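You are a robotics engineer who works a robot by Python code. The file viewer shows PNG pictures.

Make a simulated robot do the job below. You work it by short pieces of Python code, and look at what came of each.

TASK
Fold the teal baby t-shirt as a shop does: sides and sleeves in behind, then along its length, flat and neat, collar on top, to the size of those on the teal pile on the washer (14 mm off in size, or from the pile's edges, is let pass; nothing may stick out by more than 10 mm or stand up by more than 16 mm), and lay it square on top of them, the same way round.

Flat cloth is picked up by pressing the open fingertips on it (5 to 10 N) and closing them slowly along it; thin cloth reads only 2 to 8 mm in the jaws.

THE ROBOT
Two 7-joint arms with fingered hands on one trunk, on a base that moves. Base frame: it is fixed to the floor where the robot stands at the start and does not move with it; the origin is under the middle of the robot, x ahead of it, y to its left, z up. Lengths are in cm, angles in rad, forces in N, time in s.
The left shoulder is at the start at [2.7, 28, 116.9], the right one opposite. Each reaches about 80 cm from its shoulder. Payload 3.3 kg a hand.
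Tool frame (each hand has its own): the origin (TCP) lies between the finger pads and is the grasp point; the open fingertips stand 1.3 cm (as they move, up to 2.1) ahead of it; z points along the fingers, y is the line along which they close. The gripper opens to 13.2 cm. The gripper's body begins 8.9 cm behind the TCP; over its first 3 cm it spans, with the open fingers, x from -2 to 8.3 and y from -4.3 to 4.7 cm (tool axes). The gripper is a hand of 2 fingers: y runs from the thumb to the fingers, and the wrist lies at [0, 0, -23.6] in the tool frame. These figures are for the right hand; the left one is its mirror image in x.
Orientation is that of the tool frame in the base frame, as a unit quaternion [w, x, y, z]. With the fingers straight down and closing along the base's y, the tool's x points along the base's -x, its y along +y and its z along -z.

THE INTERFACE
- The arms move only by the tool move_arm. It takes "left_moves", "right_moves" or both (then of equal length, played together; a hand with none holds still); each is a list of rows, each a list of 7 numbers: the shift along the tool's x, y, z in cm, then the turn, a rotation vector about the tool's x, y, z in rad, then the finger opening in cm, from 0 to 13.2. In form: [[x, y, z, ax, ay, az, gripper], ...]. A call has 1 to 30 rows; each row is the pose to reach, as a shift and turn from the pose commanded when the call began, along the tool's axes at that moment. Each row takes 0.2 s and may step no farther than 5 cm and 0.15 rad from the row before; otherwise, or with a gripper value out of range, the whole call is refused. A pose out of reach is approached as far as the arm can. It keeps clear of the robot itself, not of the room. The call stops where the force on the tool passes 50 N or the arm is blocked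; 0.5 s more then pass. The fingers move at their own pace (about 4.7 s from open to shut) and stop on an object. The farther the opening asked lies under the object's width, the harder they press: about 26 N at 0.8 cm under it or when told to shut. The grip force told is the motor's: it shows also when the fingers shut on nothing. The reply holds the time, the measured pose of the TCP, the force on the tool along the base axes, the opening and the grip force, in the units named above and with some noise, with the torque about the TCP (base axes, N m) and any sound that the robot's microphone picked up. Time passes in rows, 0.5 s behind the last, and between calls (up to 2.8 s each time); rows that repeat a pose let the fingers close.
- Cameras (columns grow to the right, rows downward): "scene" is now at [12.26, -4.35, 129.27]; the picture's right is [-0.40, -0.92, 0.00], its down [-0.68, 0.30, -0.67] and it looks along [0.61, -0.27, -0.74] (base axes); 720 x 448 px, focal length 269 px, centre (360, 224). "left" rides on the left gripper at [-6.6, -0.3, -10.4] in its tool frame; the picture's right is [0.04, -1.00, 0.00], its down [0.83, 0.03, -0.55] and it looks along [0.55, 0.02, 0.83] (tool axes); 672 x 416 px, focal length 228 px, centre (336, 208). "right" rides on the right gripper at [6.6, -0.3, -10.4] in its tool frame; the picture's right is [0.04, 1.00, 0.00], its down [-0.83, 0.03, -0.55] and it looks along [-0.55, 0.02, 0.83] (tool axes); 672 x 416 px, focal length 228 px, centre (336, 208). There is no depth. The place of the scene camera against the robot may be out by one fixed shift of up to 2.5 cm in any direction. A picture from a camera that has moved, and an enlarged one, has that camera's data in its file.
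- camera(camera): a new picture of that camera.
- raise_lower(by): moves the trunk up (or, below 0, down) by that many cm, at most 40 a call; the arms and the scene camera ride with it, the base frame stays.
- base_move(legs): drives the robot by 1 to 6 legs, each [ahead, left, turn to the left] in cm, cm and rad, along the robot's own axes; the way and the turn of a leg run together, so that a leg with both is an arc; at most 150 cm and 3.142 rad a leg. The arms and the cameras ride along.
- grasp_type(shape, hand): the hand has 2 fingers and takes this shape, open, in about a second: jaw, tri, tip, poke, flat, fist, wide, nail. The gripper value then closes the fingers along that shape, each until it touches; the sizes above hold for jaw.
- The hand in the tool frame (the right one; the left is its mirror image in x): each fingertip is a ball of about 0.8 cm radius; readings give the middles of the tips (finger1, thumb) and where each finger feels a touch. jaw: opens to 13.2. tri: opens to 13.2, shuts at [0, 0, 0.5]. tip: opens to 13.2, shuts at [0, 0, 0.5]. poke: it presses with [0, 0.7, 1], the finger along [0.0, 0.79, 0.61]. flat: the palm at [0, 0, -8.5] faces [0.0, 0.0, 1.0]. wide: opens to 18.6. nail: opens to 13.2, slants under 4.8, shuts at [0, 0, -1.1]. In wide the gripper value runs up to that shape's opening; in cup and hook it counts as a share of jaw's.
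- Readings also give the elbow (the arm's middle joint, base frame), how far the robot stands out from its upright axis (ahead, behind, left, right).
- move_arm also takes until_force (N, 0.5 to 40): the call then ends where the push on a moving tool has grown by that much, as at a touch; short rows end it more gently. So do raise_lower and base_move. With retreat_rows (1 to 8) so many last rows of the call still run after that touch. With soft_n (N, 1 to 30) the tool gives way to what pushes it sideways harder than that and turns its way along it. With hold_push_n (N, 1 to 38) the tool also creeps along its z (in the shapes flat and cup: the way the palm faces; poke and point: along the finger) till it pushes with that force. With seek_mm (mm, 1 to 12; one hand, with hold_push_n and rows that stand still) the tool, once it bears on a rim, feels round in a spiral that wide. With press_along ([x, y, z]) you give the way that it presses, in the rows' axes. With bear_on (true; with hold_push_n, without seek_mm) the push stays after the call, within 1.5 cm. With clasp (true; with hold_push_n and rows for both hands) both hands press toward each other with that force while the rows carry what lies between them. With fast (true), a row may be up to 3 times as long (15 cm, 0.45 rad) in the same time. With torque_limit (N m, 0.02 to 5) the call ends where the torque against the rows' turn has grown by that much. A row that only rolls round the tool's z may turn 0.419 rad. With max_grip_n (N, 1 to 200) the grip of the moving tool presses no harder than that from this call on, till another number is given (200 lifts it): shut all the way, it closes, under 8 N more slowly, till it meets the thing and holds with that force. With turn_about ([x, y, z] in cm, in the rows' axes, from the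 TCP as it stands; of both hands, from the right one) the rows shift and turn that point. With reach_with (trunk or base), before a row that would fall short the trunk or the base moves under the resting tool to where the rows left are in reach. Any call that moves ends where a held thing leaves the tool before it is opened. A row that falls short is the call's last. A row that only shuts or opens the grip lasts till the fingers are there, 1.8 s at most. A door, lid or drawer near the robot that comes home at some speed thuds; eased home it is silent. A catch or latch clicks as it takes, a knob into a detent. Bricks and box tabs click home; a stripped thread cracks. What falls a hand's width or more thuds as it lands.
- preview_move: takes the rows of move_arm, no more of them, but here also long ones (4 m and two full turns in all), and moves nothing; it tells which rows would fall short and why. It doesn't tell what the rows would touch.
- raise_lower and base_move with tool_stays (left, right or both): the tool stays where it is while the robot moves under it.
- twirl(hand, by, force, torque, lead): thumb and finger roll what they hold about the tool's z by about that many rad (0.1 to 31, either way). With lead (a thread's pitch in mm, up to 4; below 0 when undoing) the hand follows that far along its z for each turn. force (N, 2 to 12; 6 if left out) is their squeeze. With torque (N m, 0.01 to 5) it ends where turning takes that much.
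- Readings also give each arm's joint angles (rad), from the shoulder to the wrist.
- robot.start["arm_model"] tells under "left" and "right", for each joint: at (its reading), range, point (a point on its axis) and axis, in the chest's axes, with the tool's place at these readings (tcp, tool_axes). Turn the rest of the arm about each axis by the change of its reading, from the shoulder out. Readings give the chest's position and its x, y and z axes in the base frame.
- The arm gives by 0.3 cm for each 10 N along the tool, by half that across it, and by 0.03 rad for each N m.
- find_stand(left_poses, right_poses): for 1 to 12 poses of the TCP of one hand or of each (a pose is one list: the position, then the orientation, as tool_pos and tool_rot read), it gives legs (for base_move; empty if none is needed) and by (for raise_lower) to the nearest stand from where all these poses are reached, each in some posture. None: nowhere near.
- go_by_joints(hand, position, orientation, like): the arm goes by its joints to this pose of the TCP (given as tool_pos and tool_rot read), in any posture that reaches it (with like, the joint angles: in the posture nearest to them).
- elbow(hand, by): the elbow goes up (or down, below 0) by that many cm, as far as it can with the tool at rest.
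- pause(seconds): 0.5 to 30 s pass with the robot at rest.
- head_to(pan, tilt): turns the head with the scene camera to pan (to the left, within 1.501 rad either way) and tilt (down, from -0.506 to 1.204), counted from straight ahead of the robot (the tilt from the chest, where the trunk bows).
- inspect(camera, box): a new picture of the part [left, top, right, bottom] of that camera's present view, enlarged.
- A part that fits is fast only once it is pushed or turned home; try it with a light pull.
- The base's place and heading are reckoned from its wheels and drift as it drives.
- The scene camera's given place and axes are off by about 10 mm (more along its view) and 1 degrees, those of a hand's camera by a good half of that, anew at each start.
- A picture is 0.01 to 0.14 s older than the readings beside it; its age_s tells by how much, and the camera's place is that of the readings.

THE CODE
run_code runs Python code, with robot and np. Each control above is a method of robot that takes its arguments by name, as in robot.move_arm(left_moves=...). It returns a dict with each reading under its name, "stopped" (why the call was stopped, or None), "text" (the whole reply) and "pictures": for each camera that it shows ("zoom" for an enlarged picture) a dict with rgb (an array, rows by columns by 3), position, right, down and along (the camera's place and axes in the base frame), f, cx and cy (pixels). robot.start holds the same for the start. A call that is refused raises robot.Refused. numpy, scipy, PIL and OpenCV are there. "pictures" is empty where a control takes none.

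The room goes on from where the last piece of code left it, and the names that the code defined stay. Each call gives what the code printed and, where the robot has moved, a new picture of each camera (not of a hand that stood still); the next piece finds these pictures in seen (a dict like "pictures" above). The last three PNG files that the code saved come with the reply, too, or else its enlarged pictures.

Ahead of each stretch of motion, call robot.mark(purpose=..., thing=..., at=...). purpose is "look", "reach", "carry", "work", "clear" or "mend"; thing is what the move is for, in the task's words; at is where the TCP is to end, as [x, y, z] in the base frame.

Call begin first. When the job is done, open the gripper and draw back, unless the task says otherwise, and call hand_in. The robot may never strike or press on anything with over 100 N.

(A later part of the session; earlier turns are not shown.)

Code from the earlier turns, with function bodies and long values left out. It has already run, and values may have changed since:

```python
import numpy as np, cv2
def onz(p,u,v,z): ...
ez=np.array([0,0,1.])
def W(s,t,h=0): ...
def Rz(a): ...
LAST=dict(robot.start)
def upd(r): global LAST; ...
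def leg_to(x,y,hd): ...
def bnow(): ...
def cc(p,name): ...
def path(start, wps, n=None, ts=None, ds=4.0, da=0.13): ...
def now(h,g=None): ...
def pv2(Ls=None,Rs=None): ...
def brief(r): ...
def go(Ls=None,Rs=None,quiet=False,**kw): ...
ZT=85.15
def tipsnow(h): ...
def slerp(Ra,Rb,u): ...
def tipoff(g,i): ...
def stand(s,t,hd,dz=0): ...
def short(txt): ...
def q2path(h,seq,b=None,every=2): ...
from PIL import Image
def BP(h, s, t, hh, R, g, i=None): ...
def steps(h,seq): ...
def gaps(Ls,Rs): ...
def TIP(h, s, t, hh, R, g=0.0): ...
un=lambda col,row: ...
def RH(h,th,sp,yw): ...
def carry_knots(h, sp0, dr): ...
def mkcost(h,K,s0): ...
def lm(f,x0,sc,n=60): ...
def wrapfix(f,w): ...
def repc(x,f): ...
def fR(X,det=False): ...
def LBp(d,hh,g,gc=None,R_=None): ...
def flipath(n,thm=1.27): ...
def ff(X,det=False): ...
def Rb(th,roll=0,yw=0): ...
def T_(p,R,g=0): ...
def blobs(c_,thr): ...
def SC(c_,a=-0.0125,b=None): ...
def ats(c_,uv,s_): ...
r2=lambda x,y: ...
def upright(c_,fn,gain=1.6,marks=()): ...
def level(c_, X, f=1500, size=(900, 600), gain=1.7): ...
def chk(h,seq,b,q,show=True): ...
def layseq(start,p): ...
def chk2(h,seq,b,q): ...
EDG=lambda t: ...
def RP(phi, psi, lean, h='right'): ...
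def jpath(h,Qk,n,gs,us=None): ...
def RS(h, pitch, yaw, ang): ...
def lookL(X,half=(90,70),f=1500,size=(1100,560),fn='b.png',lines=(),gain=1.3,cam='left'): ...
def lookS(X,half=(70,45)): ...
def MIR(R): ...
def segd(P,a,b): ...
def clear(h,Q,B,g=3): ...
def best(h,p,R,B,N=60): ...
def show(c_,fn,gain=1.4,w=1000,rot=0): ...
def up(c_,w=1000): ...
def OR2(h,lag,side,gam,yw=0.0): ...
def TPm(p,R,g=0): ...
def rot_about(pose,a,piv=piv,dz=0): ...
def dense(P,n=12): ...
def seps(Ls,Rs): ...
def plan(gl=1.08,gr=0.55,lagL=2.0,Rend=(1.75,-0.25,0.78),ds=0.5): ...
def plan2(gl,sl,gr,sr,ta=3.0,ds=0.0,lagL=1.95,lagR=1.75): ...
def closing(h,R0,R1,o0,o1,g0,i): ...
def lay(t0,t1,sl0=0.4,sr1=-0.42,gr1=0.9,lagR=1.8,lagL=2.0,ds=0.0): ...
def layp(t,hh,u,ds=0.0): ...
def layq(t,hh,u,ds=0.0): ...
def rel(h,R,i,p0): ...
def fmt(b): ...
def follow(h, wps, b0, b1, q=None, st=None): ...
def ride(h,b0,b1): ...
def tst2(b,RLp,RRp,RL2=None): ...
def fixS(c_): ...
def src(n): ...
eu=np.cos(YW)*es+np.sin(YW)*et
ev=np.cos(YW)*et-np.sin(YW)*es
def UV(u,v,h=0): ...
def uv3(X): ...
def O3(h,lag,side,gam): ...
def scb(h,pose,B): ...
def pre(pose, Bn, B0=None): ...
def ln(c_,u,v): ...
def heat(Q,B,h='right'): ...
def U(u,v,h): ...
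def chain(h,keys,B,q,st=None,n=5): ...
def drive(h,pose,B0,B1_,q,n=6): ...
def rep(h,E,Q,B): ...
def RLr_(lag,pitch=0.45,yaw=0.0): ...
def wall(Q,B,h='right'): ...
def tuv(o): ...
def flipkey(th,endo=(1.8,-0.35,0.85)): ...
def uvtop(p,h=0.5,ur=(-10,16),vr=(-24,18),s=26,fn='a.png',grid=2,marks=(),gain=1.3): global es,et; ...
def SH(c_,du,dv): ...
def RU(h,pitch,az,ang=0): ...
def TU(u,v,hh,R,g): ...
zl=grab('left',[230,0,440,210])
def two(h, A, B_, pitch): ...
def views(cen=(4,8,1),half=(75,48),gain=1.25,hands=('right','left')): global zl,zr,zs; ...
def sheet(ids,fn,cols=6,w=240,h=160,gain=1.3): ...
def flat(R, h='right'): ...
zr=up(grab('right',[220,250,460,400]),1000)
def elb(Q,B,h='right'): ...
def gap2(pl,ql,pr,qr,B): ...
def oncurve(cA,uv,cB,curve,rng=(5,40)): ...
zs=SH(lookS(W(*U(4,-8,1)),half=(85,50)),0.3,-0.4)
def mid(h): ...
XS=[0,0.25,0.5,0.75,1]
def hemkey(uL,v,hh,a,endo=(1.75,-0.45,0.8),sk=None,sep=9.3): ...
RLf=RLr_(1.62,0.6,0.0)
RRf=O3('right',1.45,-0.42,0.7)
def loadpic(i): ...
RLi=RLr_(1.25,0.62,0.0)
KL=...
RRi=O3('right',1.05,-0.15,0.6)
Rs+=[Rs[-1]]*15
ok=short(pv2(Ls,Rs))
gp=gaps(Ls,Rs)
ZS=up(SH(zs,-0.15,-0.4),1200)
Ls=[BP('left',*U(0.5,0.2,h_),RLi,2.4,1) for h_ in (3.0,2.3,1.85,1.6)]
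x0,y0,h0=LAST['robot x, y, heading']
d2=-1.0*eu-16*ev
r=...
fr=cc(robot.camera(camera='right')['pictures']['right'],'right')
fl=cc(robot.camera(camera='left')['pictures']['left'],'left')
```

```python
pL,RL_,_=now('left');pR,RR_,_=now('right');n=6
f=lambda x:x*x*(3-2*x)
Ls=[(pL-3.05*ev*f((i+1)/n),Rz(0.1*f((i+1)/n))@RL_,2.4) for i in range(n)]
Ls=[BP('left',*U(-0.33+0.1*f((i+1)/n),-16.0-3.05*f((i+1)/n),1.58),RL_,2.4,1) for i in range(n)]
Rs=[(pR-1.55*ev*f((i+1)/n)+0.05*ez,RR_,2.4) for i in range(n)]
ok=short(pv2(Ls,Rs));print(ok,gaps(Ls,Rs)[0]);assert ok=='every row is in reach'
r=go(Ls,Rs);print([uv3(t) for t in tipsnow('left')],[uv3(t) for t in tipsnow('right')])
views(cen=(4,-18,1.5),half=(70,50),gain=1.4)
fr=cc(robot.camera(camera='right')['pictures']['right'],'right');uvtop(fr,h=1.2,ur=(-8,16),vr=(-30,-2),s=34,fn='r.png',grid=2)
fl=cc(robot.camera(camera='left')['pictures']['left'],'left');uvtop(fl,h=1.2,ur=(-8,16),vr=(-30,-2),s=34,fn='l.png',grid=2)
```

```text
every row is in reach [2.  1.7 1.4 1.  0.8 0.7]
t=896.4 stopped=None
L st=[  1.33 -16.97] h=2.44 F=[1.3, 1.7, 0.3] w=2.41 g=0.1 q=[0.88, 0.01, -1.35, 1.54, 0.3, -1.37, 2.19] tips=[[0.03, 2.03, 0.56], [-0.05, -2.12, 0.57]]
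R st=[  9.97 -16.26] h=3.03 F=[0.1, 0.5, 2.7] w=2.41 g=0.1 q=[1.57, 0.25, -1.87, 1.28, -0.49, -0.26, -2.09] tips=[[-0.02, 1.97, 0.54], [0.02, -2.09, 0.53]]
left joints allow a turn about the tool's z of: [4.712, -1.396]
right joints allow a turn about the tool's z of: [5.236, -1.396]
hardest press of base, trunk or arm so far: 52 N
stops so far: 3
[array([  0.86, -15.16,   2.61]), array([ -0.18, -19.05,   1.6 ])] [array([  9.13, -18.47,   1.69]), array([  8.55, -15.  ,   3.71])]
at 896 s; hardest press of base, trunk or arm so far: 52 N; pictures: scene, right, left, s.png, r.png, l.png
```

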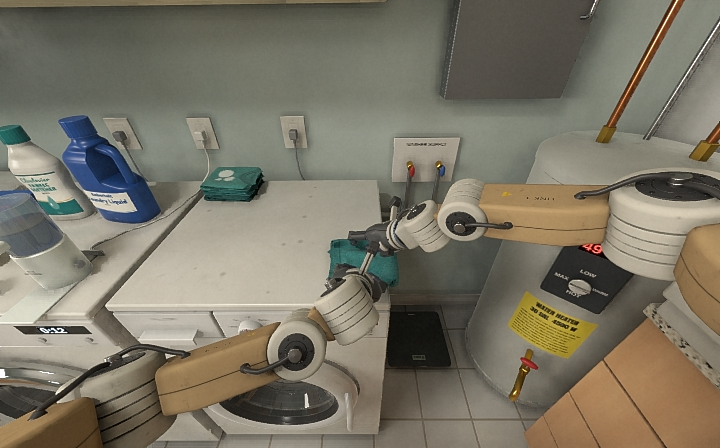

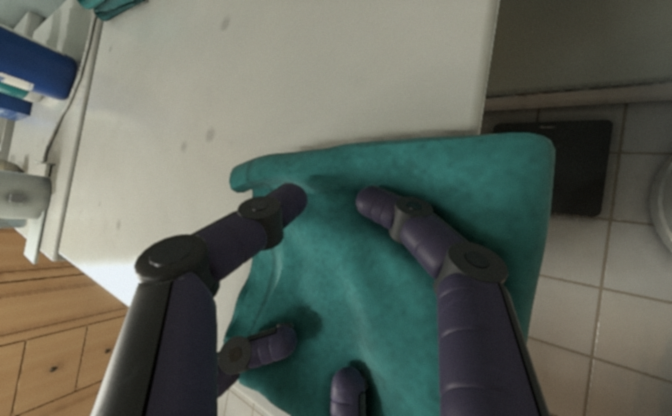

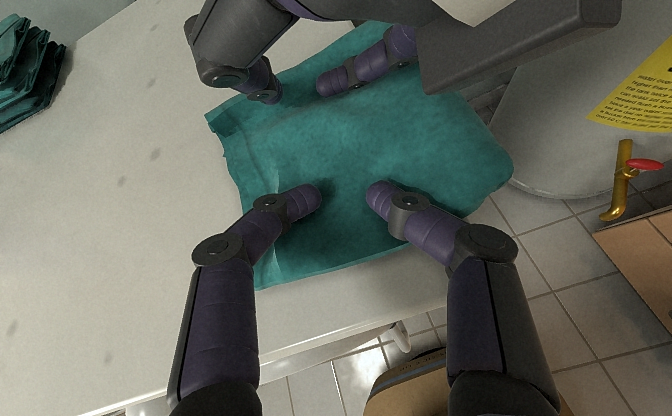

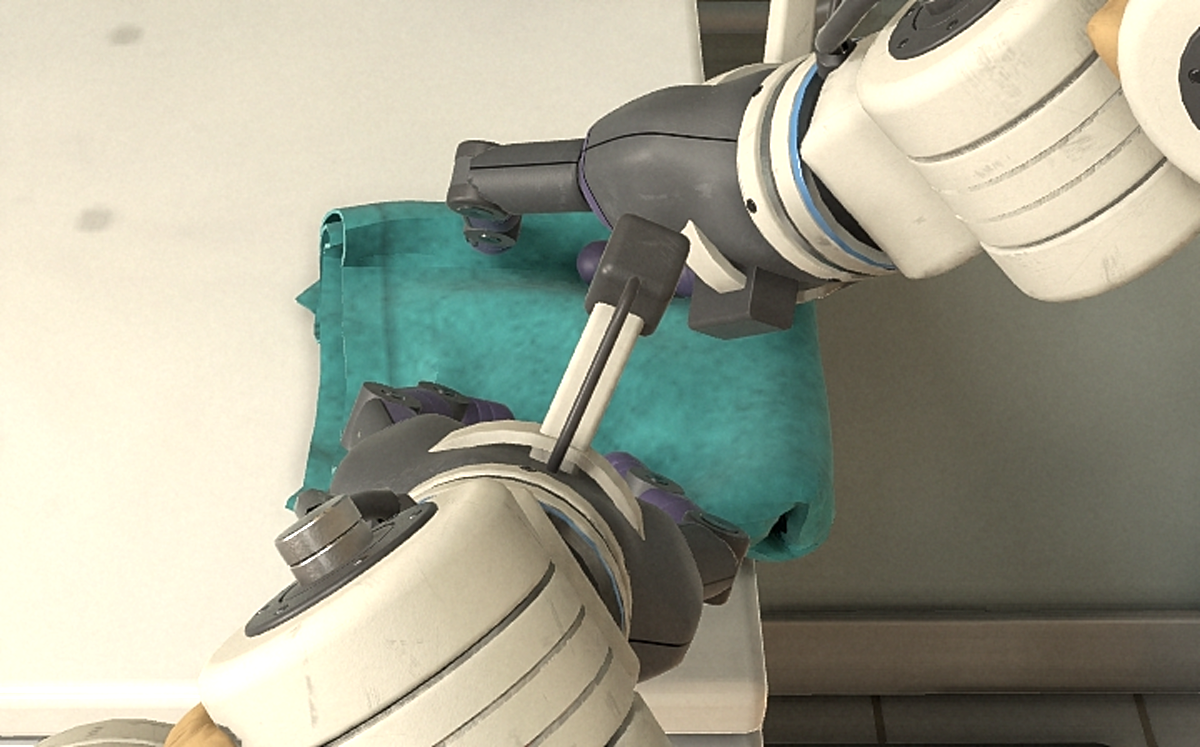

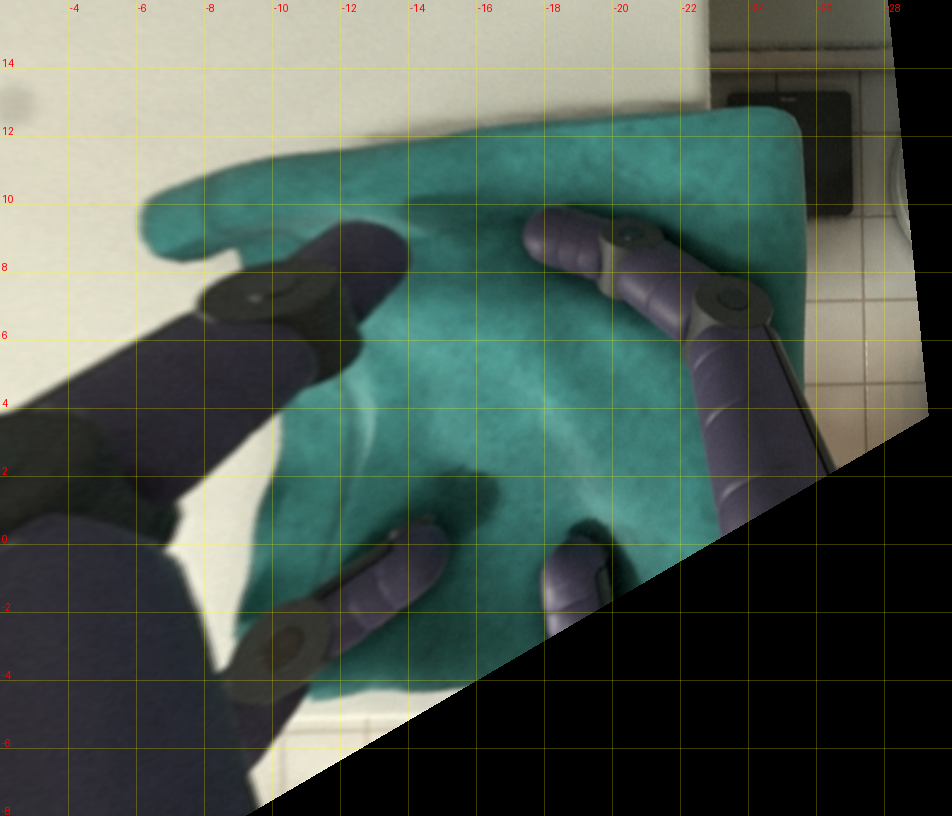

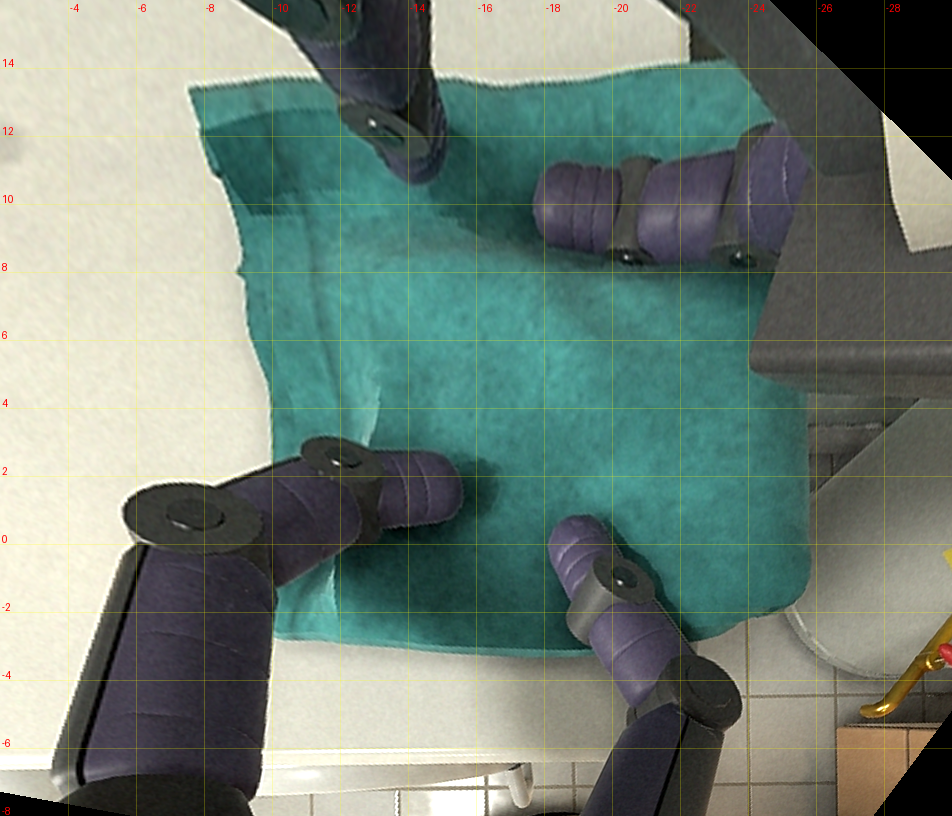

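```python
B=bnow()
def left_in(RLb,g=5.6):
    KL=[BP('left',*U(-0.3,-19.1,3.6),RL_,2.8,1),BP('left',*U(-3.2,-22.0,5.0),slerp(RL_,RLb,0.45),4.4,1),BP('left',*U(-5.6,-24.8,1.6),slerp(RL_,RLb,0.9),g,1),BP('left',*U(-4.4,-24.7,-1.7),RLb,g,1),BP('left',*U(-0.8,-24.4,-1.8),RLb,g,1)]
    return path(now('left'),KL,n=19,ts=[2,7,12,15.5,19])
def right_in(RRb,g=5.8):
    KR=[BP('right',*U(9.3,-18.6,3.8),RR_,2.8,0),BP('right',*U(10.2,-24.0,5.0),slerp(RR_,RRb,0.45),4.6,0),BP('right',*U(10.2,-27.4,1.6),slerp(RR_,RRb,0.85),g,0),BP('right',*U(10.2,-27.0,-1.7),RRb,g,0),BP('right',*U(10.2,-24.4,-1.9),RRb,g,0)]
    return path(now('right'),KR,n=19,ts=[2,7,12,15.5,19])
RRb=O3('right',0.2,-0.05,0.75);Rs=right_in(RRb);print(short(pv2(None,Rs)),wall(q2path('right',Rs),B).round(1),steps('right',Rs))
for lag,pit,yw in ((0.2,0.35,0.03),(0.2,0.42,0.0),(0.28,0.35,0.0),(0.2,0.25,0.03)):
    RLb=RLr_(lag,pit,yw);Ls=left_in(RLb);Q=q2path('left',Ls);gp=gaps(Ls,Rs)[0]
    print(lag,pit,yw,short(pv2(Ls,None)),Q[-1].round(2),Q[:,1].min().round(2),gp.min(),gp[-1],steps('left',Ls),uv3(Ls[-1][0]+RLb@tipoff(5.6,0)))
```

```text
every row is in reach [14.  14.  13.5 12.4 10.3  8.5  7.1  6.   5.1  4.5  4.3  4.5  5.   5.8
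  6.5  6.8  7.2  7.7  8.4] (np.float64(1.5), np.float64(0.079))
0.2 0.35 0.03 every row is in reach [ 1.19 -0.25 -1.95  1.21  0.05 -1.34  2.04] -0.25 0.8 3.6 (np.float64(1.33), np.float64(0.096)) [  1.69 -23.1    4.83]
0.2 0.42 0.0 every row is in reach [ 1.16 -0.2  -1.83  1.25  0.01 -1.3   1.95] -0.2 0.8 3.5 (np.float64(1.33), np.float64(0.096)) [  2.19 -23.22   4.64]
0.28 0.35 0.0 every row is in reach [ 1.2  -0.22 -1.96  1.25  0.09 -1.32  2.09] -0.22 0.8 4.1 (np.float64(1.33), np.float64(0.09)) [  1.73 -22.62   4.7 ]
0.2 0.25 0.03 [('left', '15, 16, 17, 18, 19', " meet the robot's body")] [ 1.23 -0.3  -2.12  1.18  0.1  -1.39  2.16] -0.31 0.8 4.0 (np.float64(1.33), np.float64(0.099)) [  1.02 -23.07   5.04]
at 896 s; hardest press of base, trunk or arm so far: 52 N; pictures: scene
```

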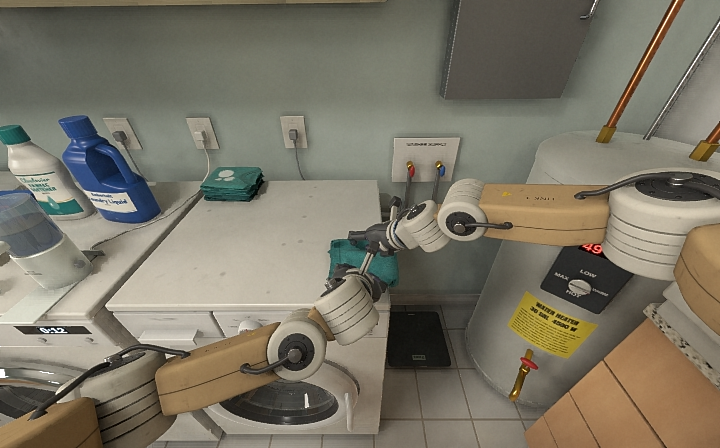

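```python
RLb=RLr_(0.24,0.37,0.01);Ls=left_in(RLb);Ls=Ls[:2]+[Ls[1]]+Ls[2:];Rs=right_in(RRb);Rs=Rs+[Rs[-1]]
ok=short(pv2(Ls,Rs));gp=gaps(Ls,Rs)[0];print(ok,gp);assert ok=='every row is in reach'
robot.mark(purpose='reach',thing='teal baby t-shirt (ends of the fold)',at=[float(x) for x in Rs[-1][0]])
r=go(Ls,Rs);print([uv3(t) for t in tipsnow('left')],[uv3(t) for t in tipsnow('right')],wall(LAST['right_joint angles'],bnow()));views(cen=(4,-20,1.2),half=(66,46),gain=1.4)
```

```text
every row is in reach [0.8 0.9 1.9 2.9 4.1 5.2 6.1 6.8 7.5 8.1 8.5 8.4 8.3 8.1 7.9 7.5 6.7 5.7
 4.5 3.8]
t=900.9 stopped=None
L st=[  2.08 -23.62] h=1.57 F=[1.8, 1.2, -2.3] w=5.51 g=0.1 q=[1.18, -0.21, -1.92, 1.26, 0.1, -1.34, 2.0] tips=[[0.04, 3.42, 0.49], [0.02, -3.66, 0.47]]
R st=[ 11.67 -23.11] h=1.67 F=[-0.1, 0.0, 0.4] w=5.74 g=0.1 q=[1.0, 0.52, -1.64, 1.18, 0.4, 0.11, -2.1] tips=[[0.05, 3.6, 0.44], [0.01, -3.72, 0.54]]
left joints allow a turn about the tool's z of: [1.047, -1.396]
right joints allow a turn about the tool's z of: [6.283, -1.396]
hardest press of base, trunk or arm so far: 52 N
stops so far: 3
[array([  1.79, -22.98,   4.48]), array([ -0.85, -24.49,  -1.92])] [array([ 10.18, -24.45,  -1.89]), array([  9.86, -22.89,   5.25])] [8.3]
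at 901 s; hardest press of base, trunk or arm so far: 52 N; pictures: scene, right, left, s.png, r.png, l.png
```

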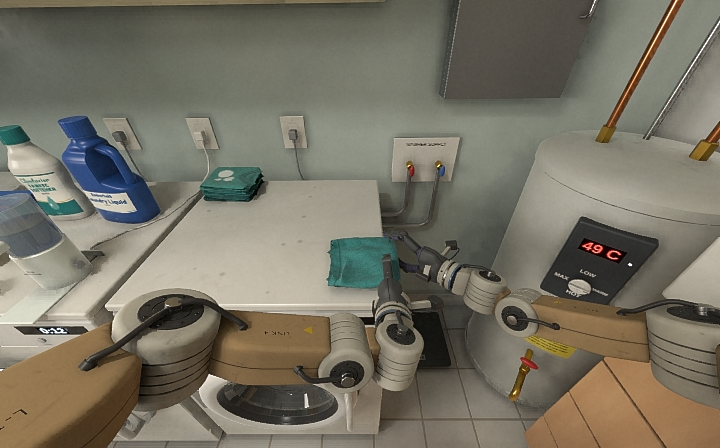

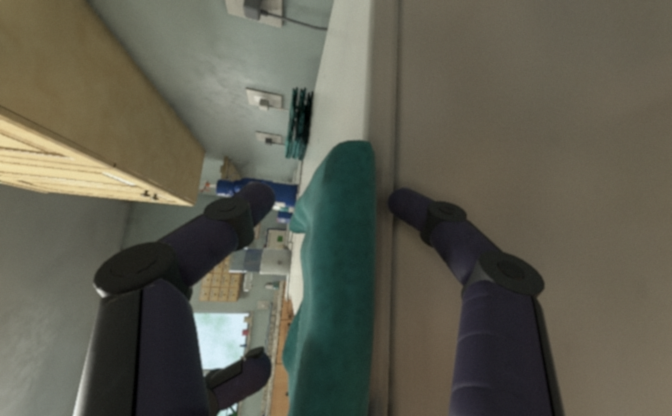

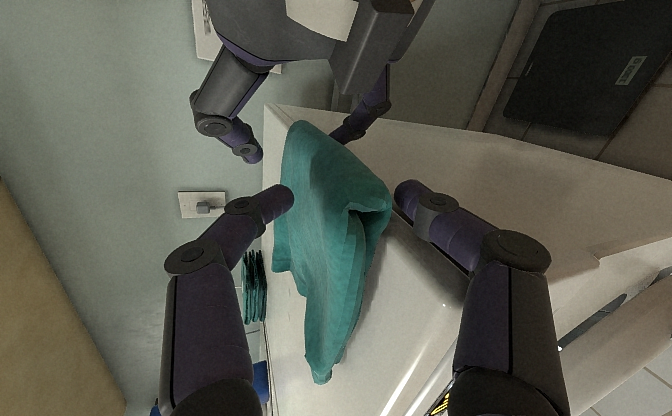

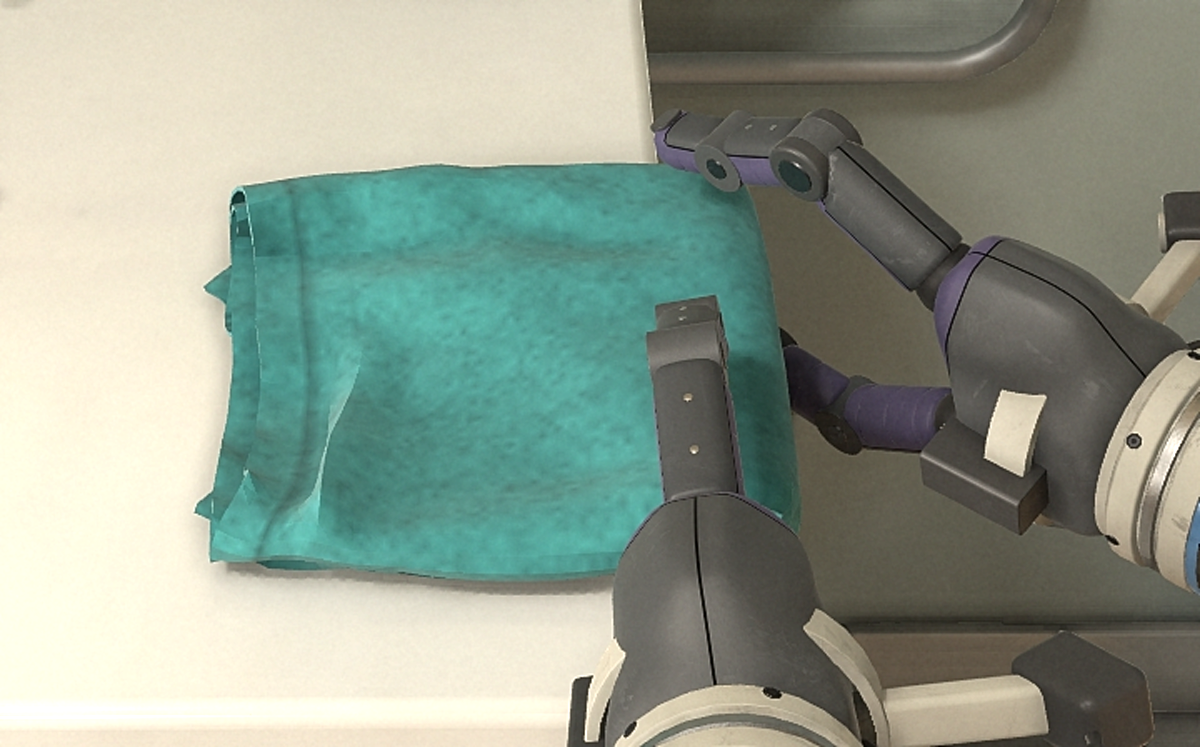

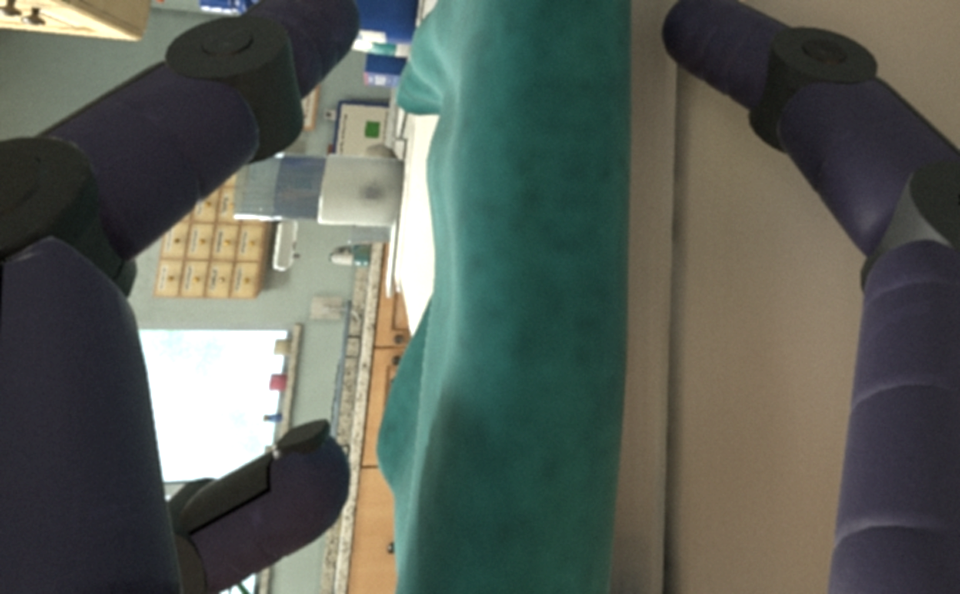

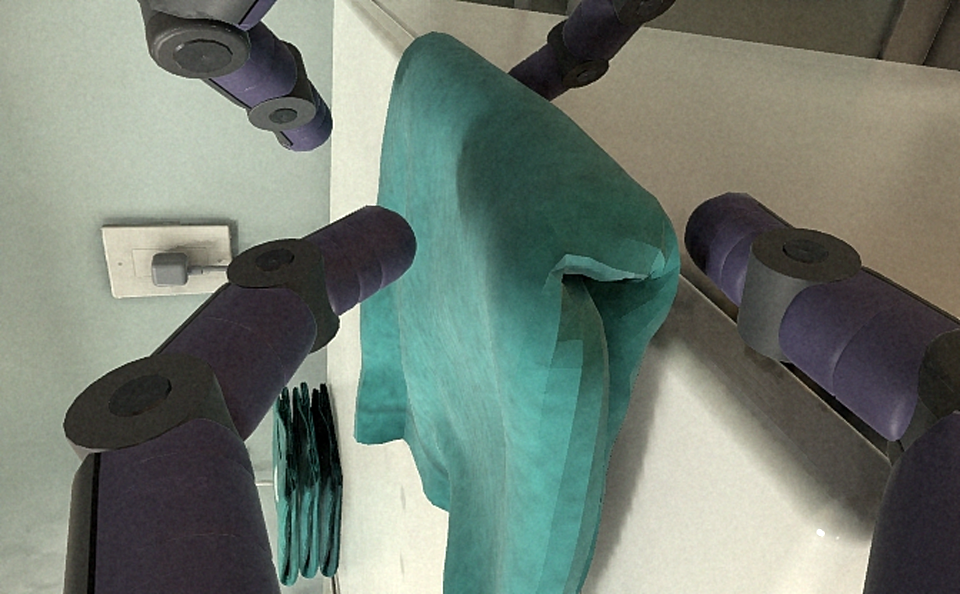

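```python
z3=up(SH(lookS(W(*U(8,-9.5,2)),half=(22,18)),0.15,-0.8),1000);Image.fromarray(np.clip(z3['rgb']*1.5,0,255).astype('u1')).save('s.png')
uvtop(SH(zs,-0.15,-0.4),h=1.2,ur=(-8,17),vr=(-29,-5),s=36,fn='a.png',grid=2)
ZS=up(SH(zs,-0.15,-0.4),1200);ZL=up(zl,960);ZR=up(zr,960)
print('far hem top',tuv([(ZS,238,187),(ZL,356,440),(ZR,398,103)]))
print('near kink',uv3(onz(ZL,565,258,ZT+1.9)))
```

```text
far hem top (array([ 9.14, -9.79,  3.54]), array([0.29, 0.08, 0.29]))
near kink [ -1.04 -24.24   1.9 ]
at 901 s; hardest press of base, trunk or arm so far: 52 N; pictures: s.png, a.png
```

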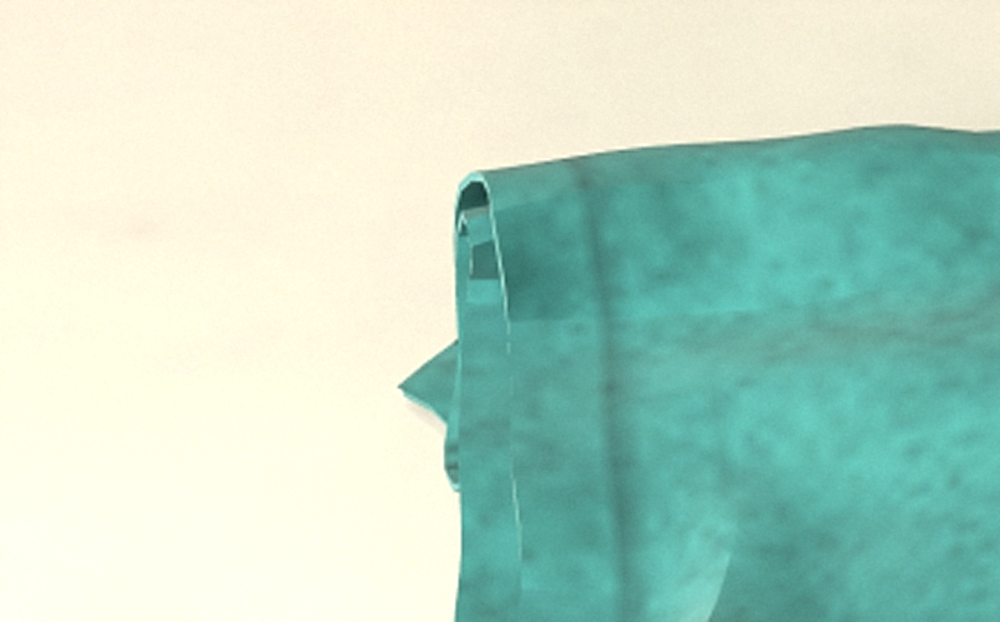

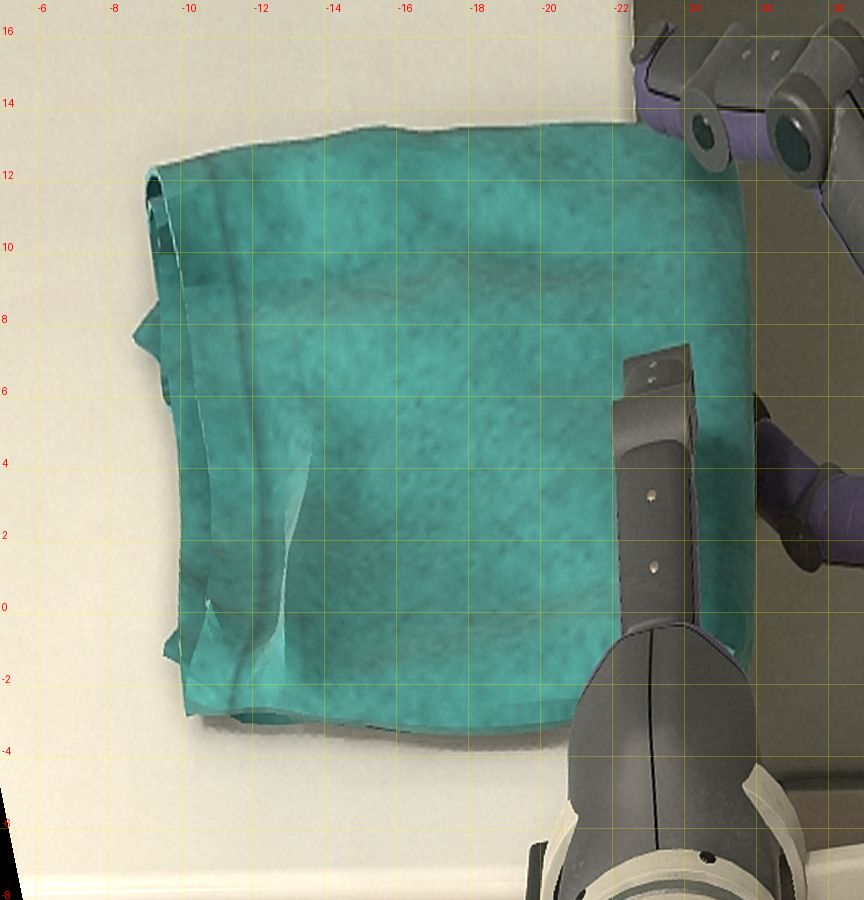

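```python
gs=[(5.0,4.8),(4.45,4.25),(3.9,3.7),(3.35,3.15),(2.8,2.6),(2.25,2.05),(1.75,1.55),(1.3,1.25),(0.9,0),(0.6,0),(0.45,0),(0.45,0),(0.45,0)]
Ls=[];Rs=[]
for i,(ge,gc) in enumerate(gs):
    a=min(1,(i+1)/4);hL=1.25-(ge+1.6)/2*0.905;hR=1.3-(ge+1.6)/2*0.975
    uL=-0.85+(0.55-0.18*(ge-0.45)*0.5+0.85)*a
    Ls.append(BP('left',*U(uL,-24.45+0.12*a,hL),RLb,ge,1)[:2]+(gc,));Rs.append(BP('right',*U(10.15,-24.45+0.5*a,hR),RRb,ge,0)[:2]+(gc,))
ok=short(pv2(Ls,Rs));print(ok,gaps(Ls,Rs)[0],[uv3(p+R@tipoff(g[0],1)).tolist() for (p,R,_),g in zip(Ls,gs)][::3]);assert ok=='every row is in reach'
robot.mark(purpose='work',thing='teal baby t-shirt (pinch the ends of the fold)',at=[float(x) for x in Rs[-1][0]])
r=go(Ls,Rs,max_grip_n=18);print(mid('left'),mid('right'),[np.linalg.norm(np.subtract(*tipsnow(h))).round(2) for h in ('left','right')]);views(cen=(4,-21,1.2),half=(66,46),gain=1.4)
```

```text
every row is in reach [3.8 3.6 3.4 3.2 3.2 3.3 3.3 3.4 3.4 3.4 3.4 3.4 3.4] [[-0.6, -24.42, -1.74], [0.29, -24.33, -0.99], [0.43, -24.33, -0.27], [0.54, -24.33, 0.25], [0.55, -24.33, 0.32]]
t=904.8 stopped=None
L st=[  2.57 -23.76] h=1.53 F=[2.0, 1.4, -2.1] w=1.22 g=18.2 q=[1.18, -0.22, -1.91, 1.23, 0.1, -1.32, 1.99] tips=[[-0.03, 0.81, 0.32], [-0.02, -1.28, 0.31]]
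R st=[ 11.79 -23.17] h=1.34 F=[-0.5, -0.1, 0.6] w=1.10 g=18.1 q=[0.99, 0.51, -1.64, 1.15, 0.4, 0.13, -2.09] tips=[[0.0, 0.8, 0.35], [0.03, -1.22, 0.32]]
left_mean force: [1.82, 1.51, -2.0]
right_mean force: [-0.44, -0.04, 0.58]
left joints allow a turn about the tool's z of: [0.873, -1.222]
right joints allow a turn about the tool's z of: [6.283, -1.396]
hardest press of base, trunk or arm so far: 52 N
stops so far: 3
[  0.75 -23.99   1.21] [ 10.   -23.81   1.51] [np.float64(2.09), np.float64(2.02)]
at 906 s; hardest press of base, trunk or arm so far: 52 N; pictures: scene, right, left, s.png, r.png, l.png
```

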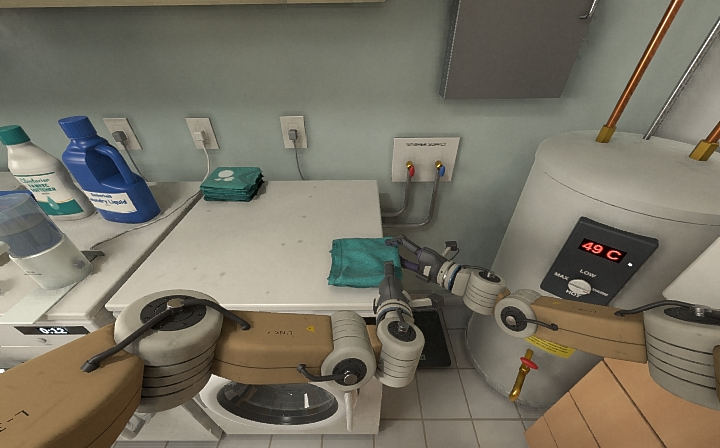

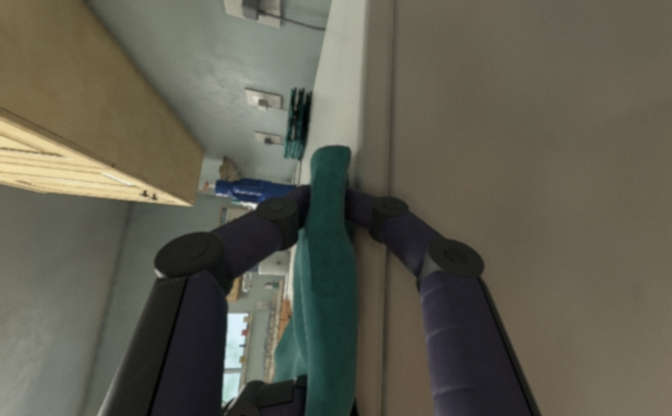

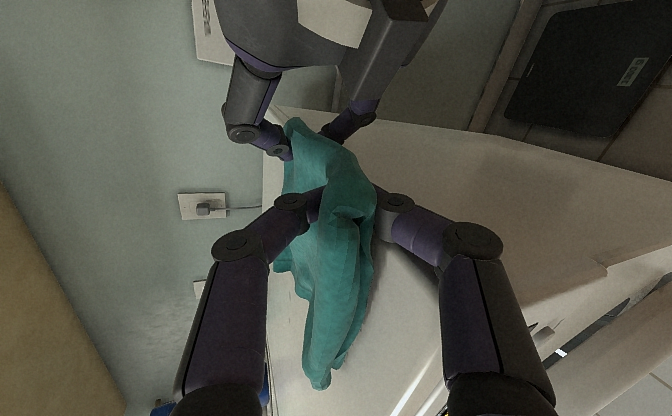

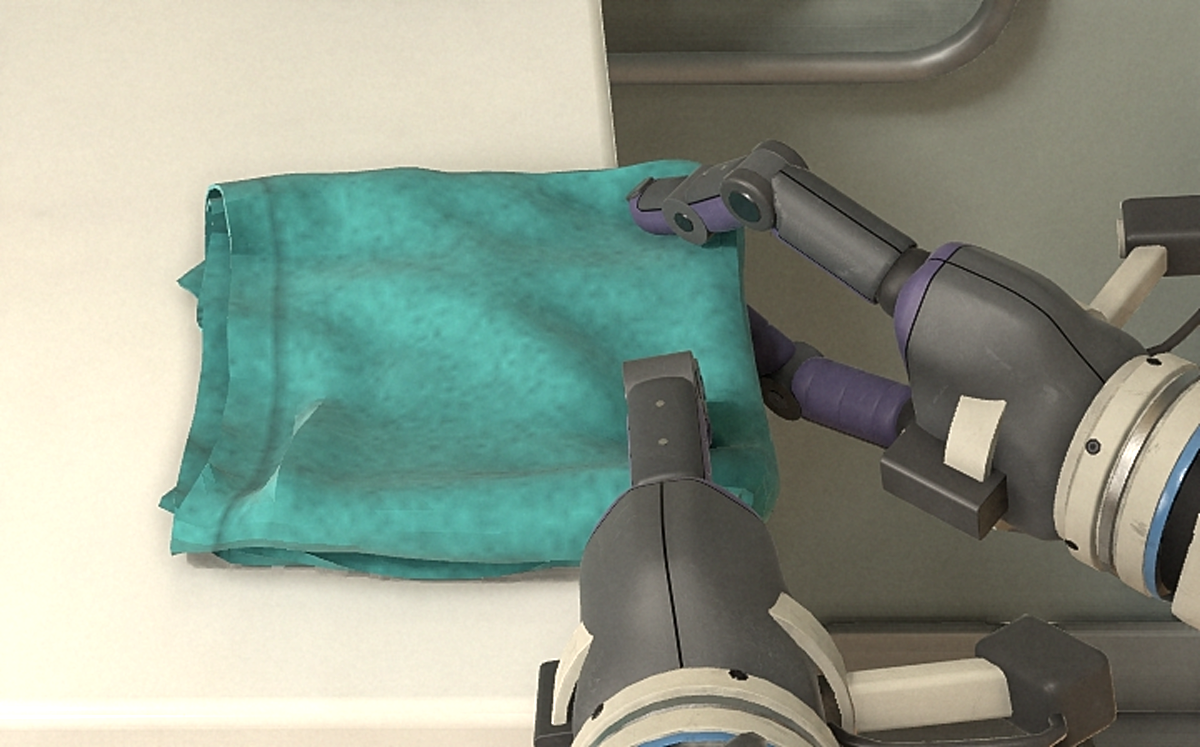

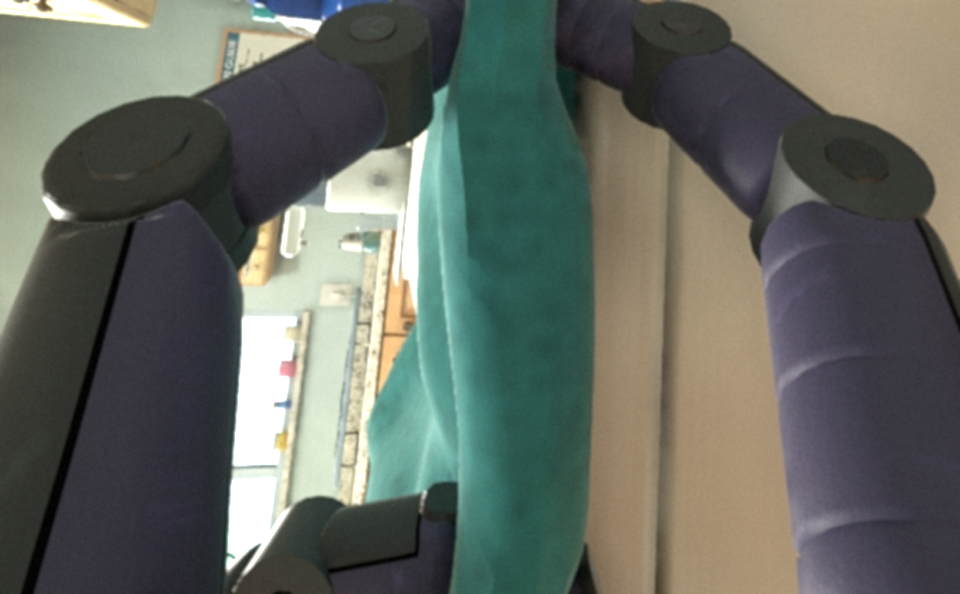

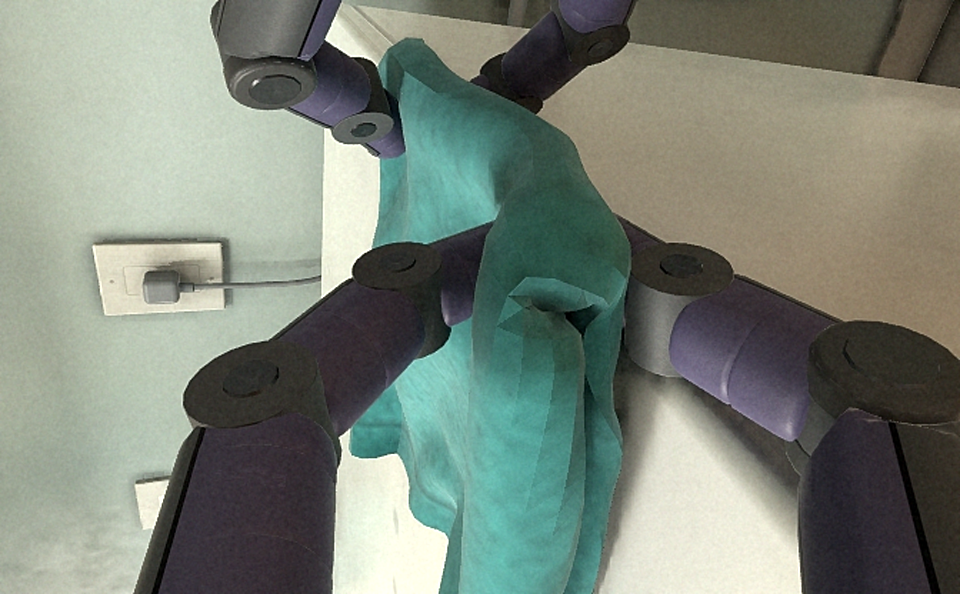

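```python
B=bnow();qL=np.array(LAST['left_joint angles']);qR=np.array(LAST['right_joint angles'])
def tk(uL,v,hh,a,endo=(1.8,-0.45,0.8),sk=0.0,sep=9.3,lagE=2.55):
    lagL=np.interp(a,XS,[0.24,0.8,1.5,2.1,lagE]);yw=np.interp(a,XS,[0.01,-0.08,-0.14,-0.05,0]);pit=np.interp(a,[0,0.3,1],[0.37,0.47,0.47])
    o=[np.interp(a,[0,0.25,0.5,1],x+[e]) for x,e in zip(([0.2,0.7,1.15],[-0.05,-0.05,-0.08],[0.75,0.62,0.58]),endo)]
    return TIP('left',*U(uL,v+sk,hh),RLr_(lagL,pit,yw)),TIP('right',*U(uL+sep,v-sk,hh),O3('right',*o))
P1=[tk(0.75,-23.7,3.2,0.04,sk=-0.08),tk(0.6,-21.5,7.5,0.18),tk(0.4,-17.5,11.5,0.33)]
P2=[tk(0.3,-13.5,15.0,0.46),tk(0.3,-10.5,16.0,0.52),tk(0.3,-7.5,15.0,0.58),tk(0.3,-4.5,13.2,0.65),tk(0.3,-0.5,10.0,0.76),tk(0.3,3.3,6.3,0.88),tk(0.3,5.6,3.0,1.0)]
Q1={}
for j,(h,q) in enumerate((('left',qL),('right',qR))):
    E,Q1[h]=chain(h,[k[j] for k in P1],B,q,now(h),n=3);print(rep(h,E,Q1[h],B))
for b_ in [(-51,-7,0.25),(-50,-10,0.4),(-49,-13,0.55),(-48,-16,0.65),(-49,-18,0.75),(-51,-14,0.55),(-51,-18,0.7),(-52,-11,0.42)]:
    BB=stand(*b_,B[3]);o=[]
    for j,h in enumerate(('left','right')):
        E0,Q0=drive(h,P1[-1][j],B,BB,Q1[h][-1]);E,Q=chain(h,[x[j] for x in P2],BB,Q0[-1],P1[-1][j],n=2);o.append('%.1f '%E0.max()+rep(h,E,np.r_[Q0[-1:],Q],BB)[:23])
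    print(b_,o)
```

```text
l e0.0 q2 -0.22 db 3.2
r e0.0 q2 0.39 db 12.1 heat 20.7
(-51, -7, 0.25) ['2.7 l e0.4 q2 -0.32 db 1.5', '0.0 r e0.0 q2 -0.32 db 2.6 ']
(-50, -10, 0.4) ['3.9 l e1.7 q2 -0.32 db 1.3', '0.0 r e0.0 q2 -0.21 db 4.4 ']
(-49, -13, 0.55) ['5.1 l e3.0 q2 -0.32 db 1.8', '0.0 r e0.0 q2 -0.09 db 6.1 ']
(-48, -16, 0.65) ['5.1 l e3.2 q2 -0.32 db 1.3', '0.0 r e0.0 q2 -0.06 db 6.5 ']
(-49, -18, 0.75) ['7.0 l e4.7 q2 -0.32 db 1.1', '0.0 r e0.0 q2 0.03 db 7.8 h']
(-51, -14, 0.55) ['5.9 l e3.2 q2 -0.32 db 1.9', '0.0 r e0.0 q2 -0.13 db 5.6 ']
(-51, -18, 0.7) ['8.6 l e4.1 q2 -0.32 db 1.2', '0.0 r e0.0 q2 -0.04 db 6.8 ']
(-52, -11, 0.42) ['4.6 l e2.3 q2 -0.32 db 2.0', '0.0 r e0.0 q2 -0.23 db 4.1 ']
at 906 s; hardest press of base, trunk or arm so far: 52 N; pictures: none, as the robot has not moved
```

```python
def tk(uL,v,hh,a,endo=(1.8,-0.45,0.8),sk=0.0,sep=9.3,lagE=2.55):
    lagL=np.interp(a,XS,[0.24,0.8,1.5,2.1,lagE]);yw=np.interp(a,[0,0.25,0.42,0.55,0.75,1],[0.01,-0.1,-0.26,-0.16,-0.05,0]);pit=np.interp(a,[0,0.3,1],[0.37,0.5,0.47])
    o=[np.interp(a,[0,0.25,0.5,1],x+[e]) for x,e in zip(([0.2,0.7,1.15],[-0.05,-0.05,-0.08],[0.75,0.62,0.58]),endo)]
    return TIP('left',*U(uL,v+sk,hh),RLr_(lagL,pit,yw)),TIP('right',*U(uL+sep,v-sk,hh),O3('right',*o))
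P1=[tk(0.75,-23.7,3.2,0.04,sk=-0.08),tk(0.6,-21.0,8.0,0.2),tk(0.4,-16.0,12.3,0.40)]
P2=[tk(0.3,-13.3,15.0,0.47),tk(0.3,-10.7,16.0,0.52),tk(0.3,-7.7,15.0,0.58),tk(0.3,-4.7,13.2,0.65),tk(0.3,-0.8,10.0,0.76),tk(0.3,3.0,6.3,0.88),tk(0.3,5.2,3.0,1.0)]
for j,(h,q) in enumerate((('left',qL),('right',qR))):
    E,Q1[h]=chain(h,[k[j] for k in P1],B,q,now(h),n=3);print(rep(h,E,Q1[h],B))
for b_ in [(-50.5,-9,0.3),(-50,-11,0.38),(-49,-11,0.36),(-48.5,-13,0.45),(-48,-15,0.52)]:
    BB=stand(*b_,B[3]);o=[]
    for j,h in enumerate(('left','right')):
        E0,Q0=drive(h,P1[-1][j],B,BB,Q1[h][-1]);E,Q=chain(h,[x[j] for x in P2],BB,Q0[-1],P1[-1][j],n=2);o.append('%.1f '%E0.max()+rep(h,E,np.r_[Q0[-1:],Q],BB)[:23])
    print(b_,o)
```

```text
l e0.0 q2 -0.22 db 3.3
r e0.0 q2 0.26 db 10.6 heat 20.8
(-50.5, -9, 0.3) ['0.0 l e0.0 q2 -0.29 db 1.4', '0.0 r e0.0 q2 -0.32 db 2.7 ']
(-50, -11, 0.38) ['0.0 l e0.0 q2 -0.31 db 1.0', '0.0 r e0.0 q2 -0.27 db 3.5 ']
(-49, -11, 0.36) ['0.0 l e0.0 q2 -0.27 db 1.5', '0.0 r e0.0 q2 -0.30 db 3.0 ']
(-48.5, -13, 0.45) ['0.0 l e0.0 q2 -0.30 db 0.9', '0.0 r e0.0 q2 -0.24 db 3.9 ']
(-48, -15, 0.52) ['0.0 l e0.0 q2 -0.31 db 0.5', '0.0 r e0.0 q2 -0.21 db 4.3 ']
at 906 s; hardest press of base, trunk or arm so far: 52 N; pictures: none, as the robot has not moved
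```

```python
n=12;ts=[2,7,12]
Ls=path(now('left',0),[k[0] for k in P1],n=n,ts=ts);Rs=path(now('right',0),[k[1] for k in P1],n=n,ts=ts)
ok=short(pv2(Ls,Rs));print(ok,steps('left',Ls),gaps(Ls,Rs)[0].min(),wall(q2path('right',Rs),B).min())
assert ok=='every row is in reach' and steps('left',Ls)[1]<0.148
robot.mark(purpose='work',thing='teal baby t-shirt (turn it collar side up)',at=[float(x) for x in W(*U(9.6,3.6,3.4))])
r=go(Ls,Rs);seps_=[np.linalg.norm(np.subtract(*tipsnow(h))).round(2) for h in ('left','right')];print(seps_)
BB=stand(-49,-12,0.38,bnow()[3])
if min(seps_)>1.8:
    r=upd(robot.base_move(legs=[leg_to(*BB[:3])],tool_stays='both'));brief(r);print(bnow(),mid('left'),mid('right'))
views(cen=(4,-12,5),half=(66,46),gain=1.4)
```

```text
every row is in reach (np.float64(1.45), np.float64(0.096)) 3.7 6.5
t=911.8 stopped=None
L st=[  1.61 -15.59] h=12.44 F=[2.7, 0.7, -2.2] w=1.20 g=17.9 q=[0.74, 0.08, -0.88, 1.85, -0.11, -1.31, 1.96] tips=[[-0.03, 0.81, 0.32], [-0.02, -1.28, 0.31]]
R st=[ 10.92 -15.6 ] h=12.47 F=[-0.2, -0.1, 0.3] w=1.04 g=18.3 q=[1.74, 0.26, -1.76, 1.29, -0.67, -0.18, -1.9] tips=[[0.0, 0.8, 0.35], [-0.02, -1.19, 0.27]]
left joints allow a turn about the tool's z of: [5.934, -1.571]
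right joints allow a turn about the tool's z of: [5.934, -1.571]
hardest press of base, trunk or arm so far: 52 N
stops so far: 3
[np.float64(2.09), np.float64(1.99)]
t=914.2 stopped=None
L st=[  1.57 -15.49] h=12.51 F=[2.4, 0.8, -1.7] w=1.20 g=18.0 q=[0.93, -0.19, -1.21, 1.57, 0.05, -1.29, 2.08] tips=[[-0.03, 0.81, 0.32], [-0.02, -1.28, 0.31]]
R st=[ 10.85 -15.38] h=12.43 F=[-0.5, 0.2, 0.4] w=1.04 g=18.2 q=[1.76, 0.75, -1.76, 1.77, -0.7, -0.28, -1.89] tips=[[0.0, 0.8, 0.35], [-0.02, -1.19, 0.27]]
hardest press of base, trunk or arm so far: 52 N
stops so far: 3
cut short: leg 1
(-2.74, -34.89, 0.355, 0.1799999999999926) [  0.41 -15.87  12.31] [  9.66 -15.93  12.33]
at 914 s; hardest press of base, trunk or arm so far: 52 N; pictures: scene, right, left, s.png, r.png, l.png
```

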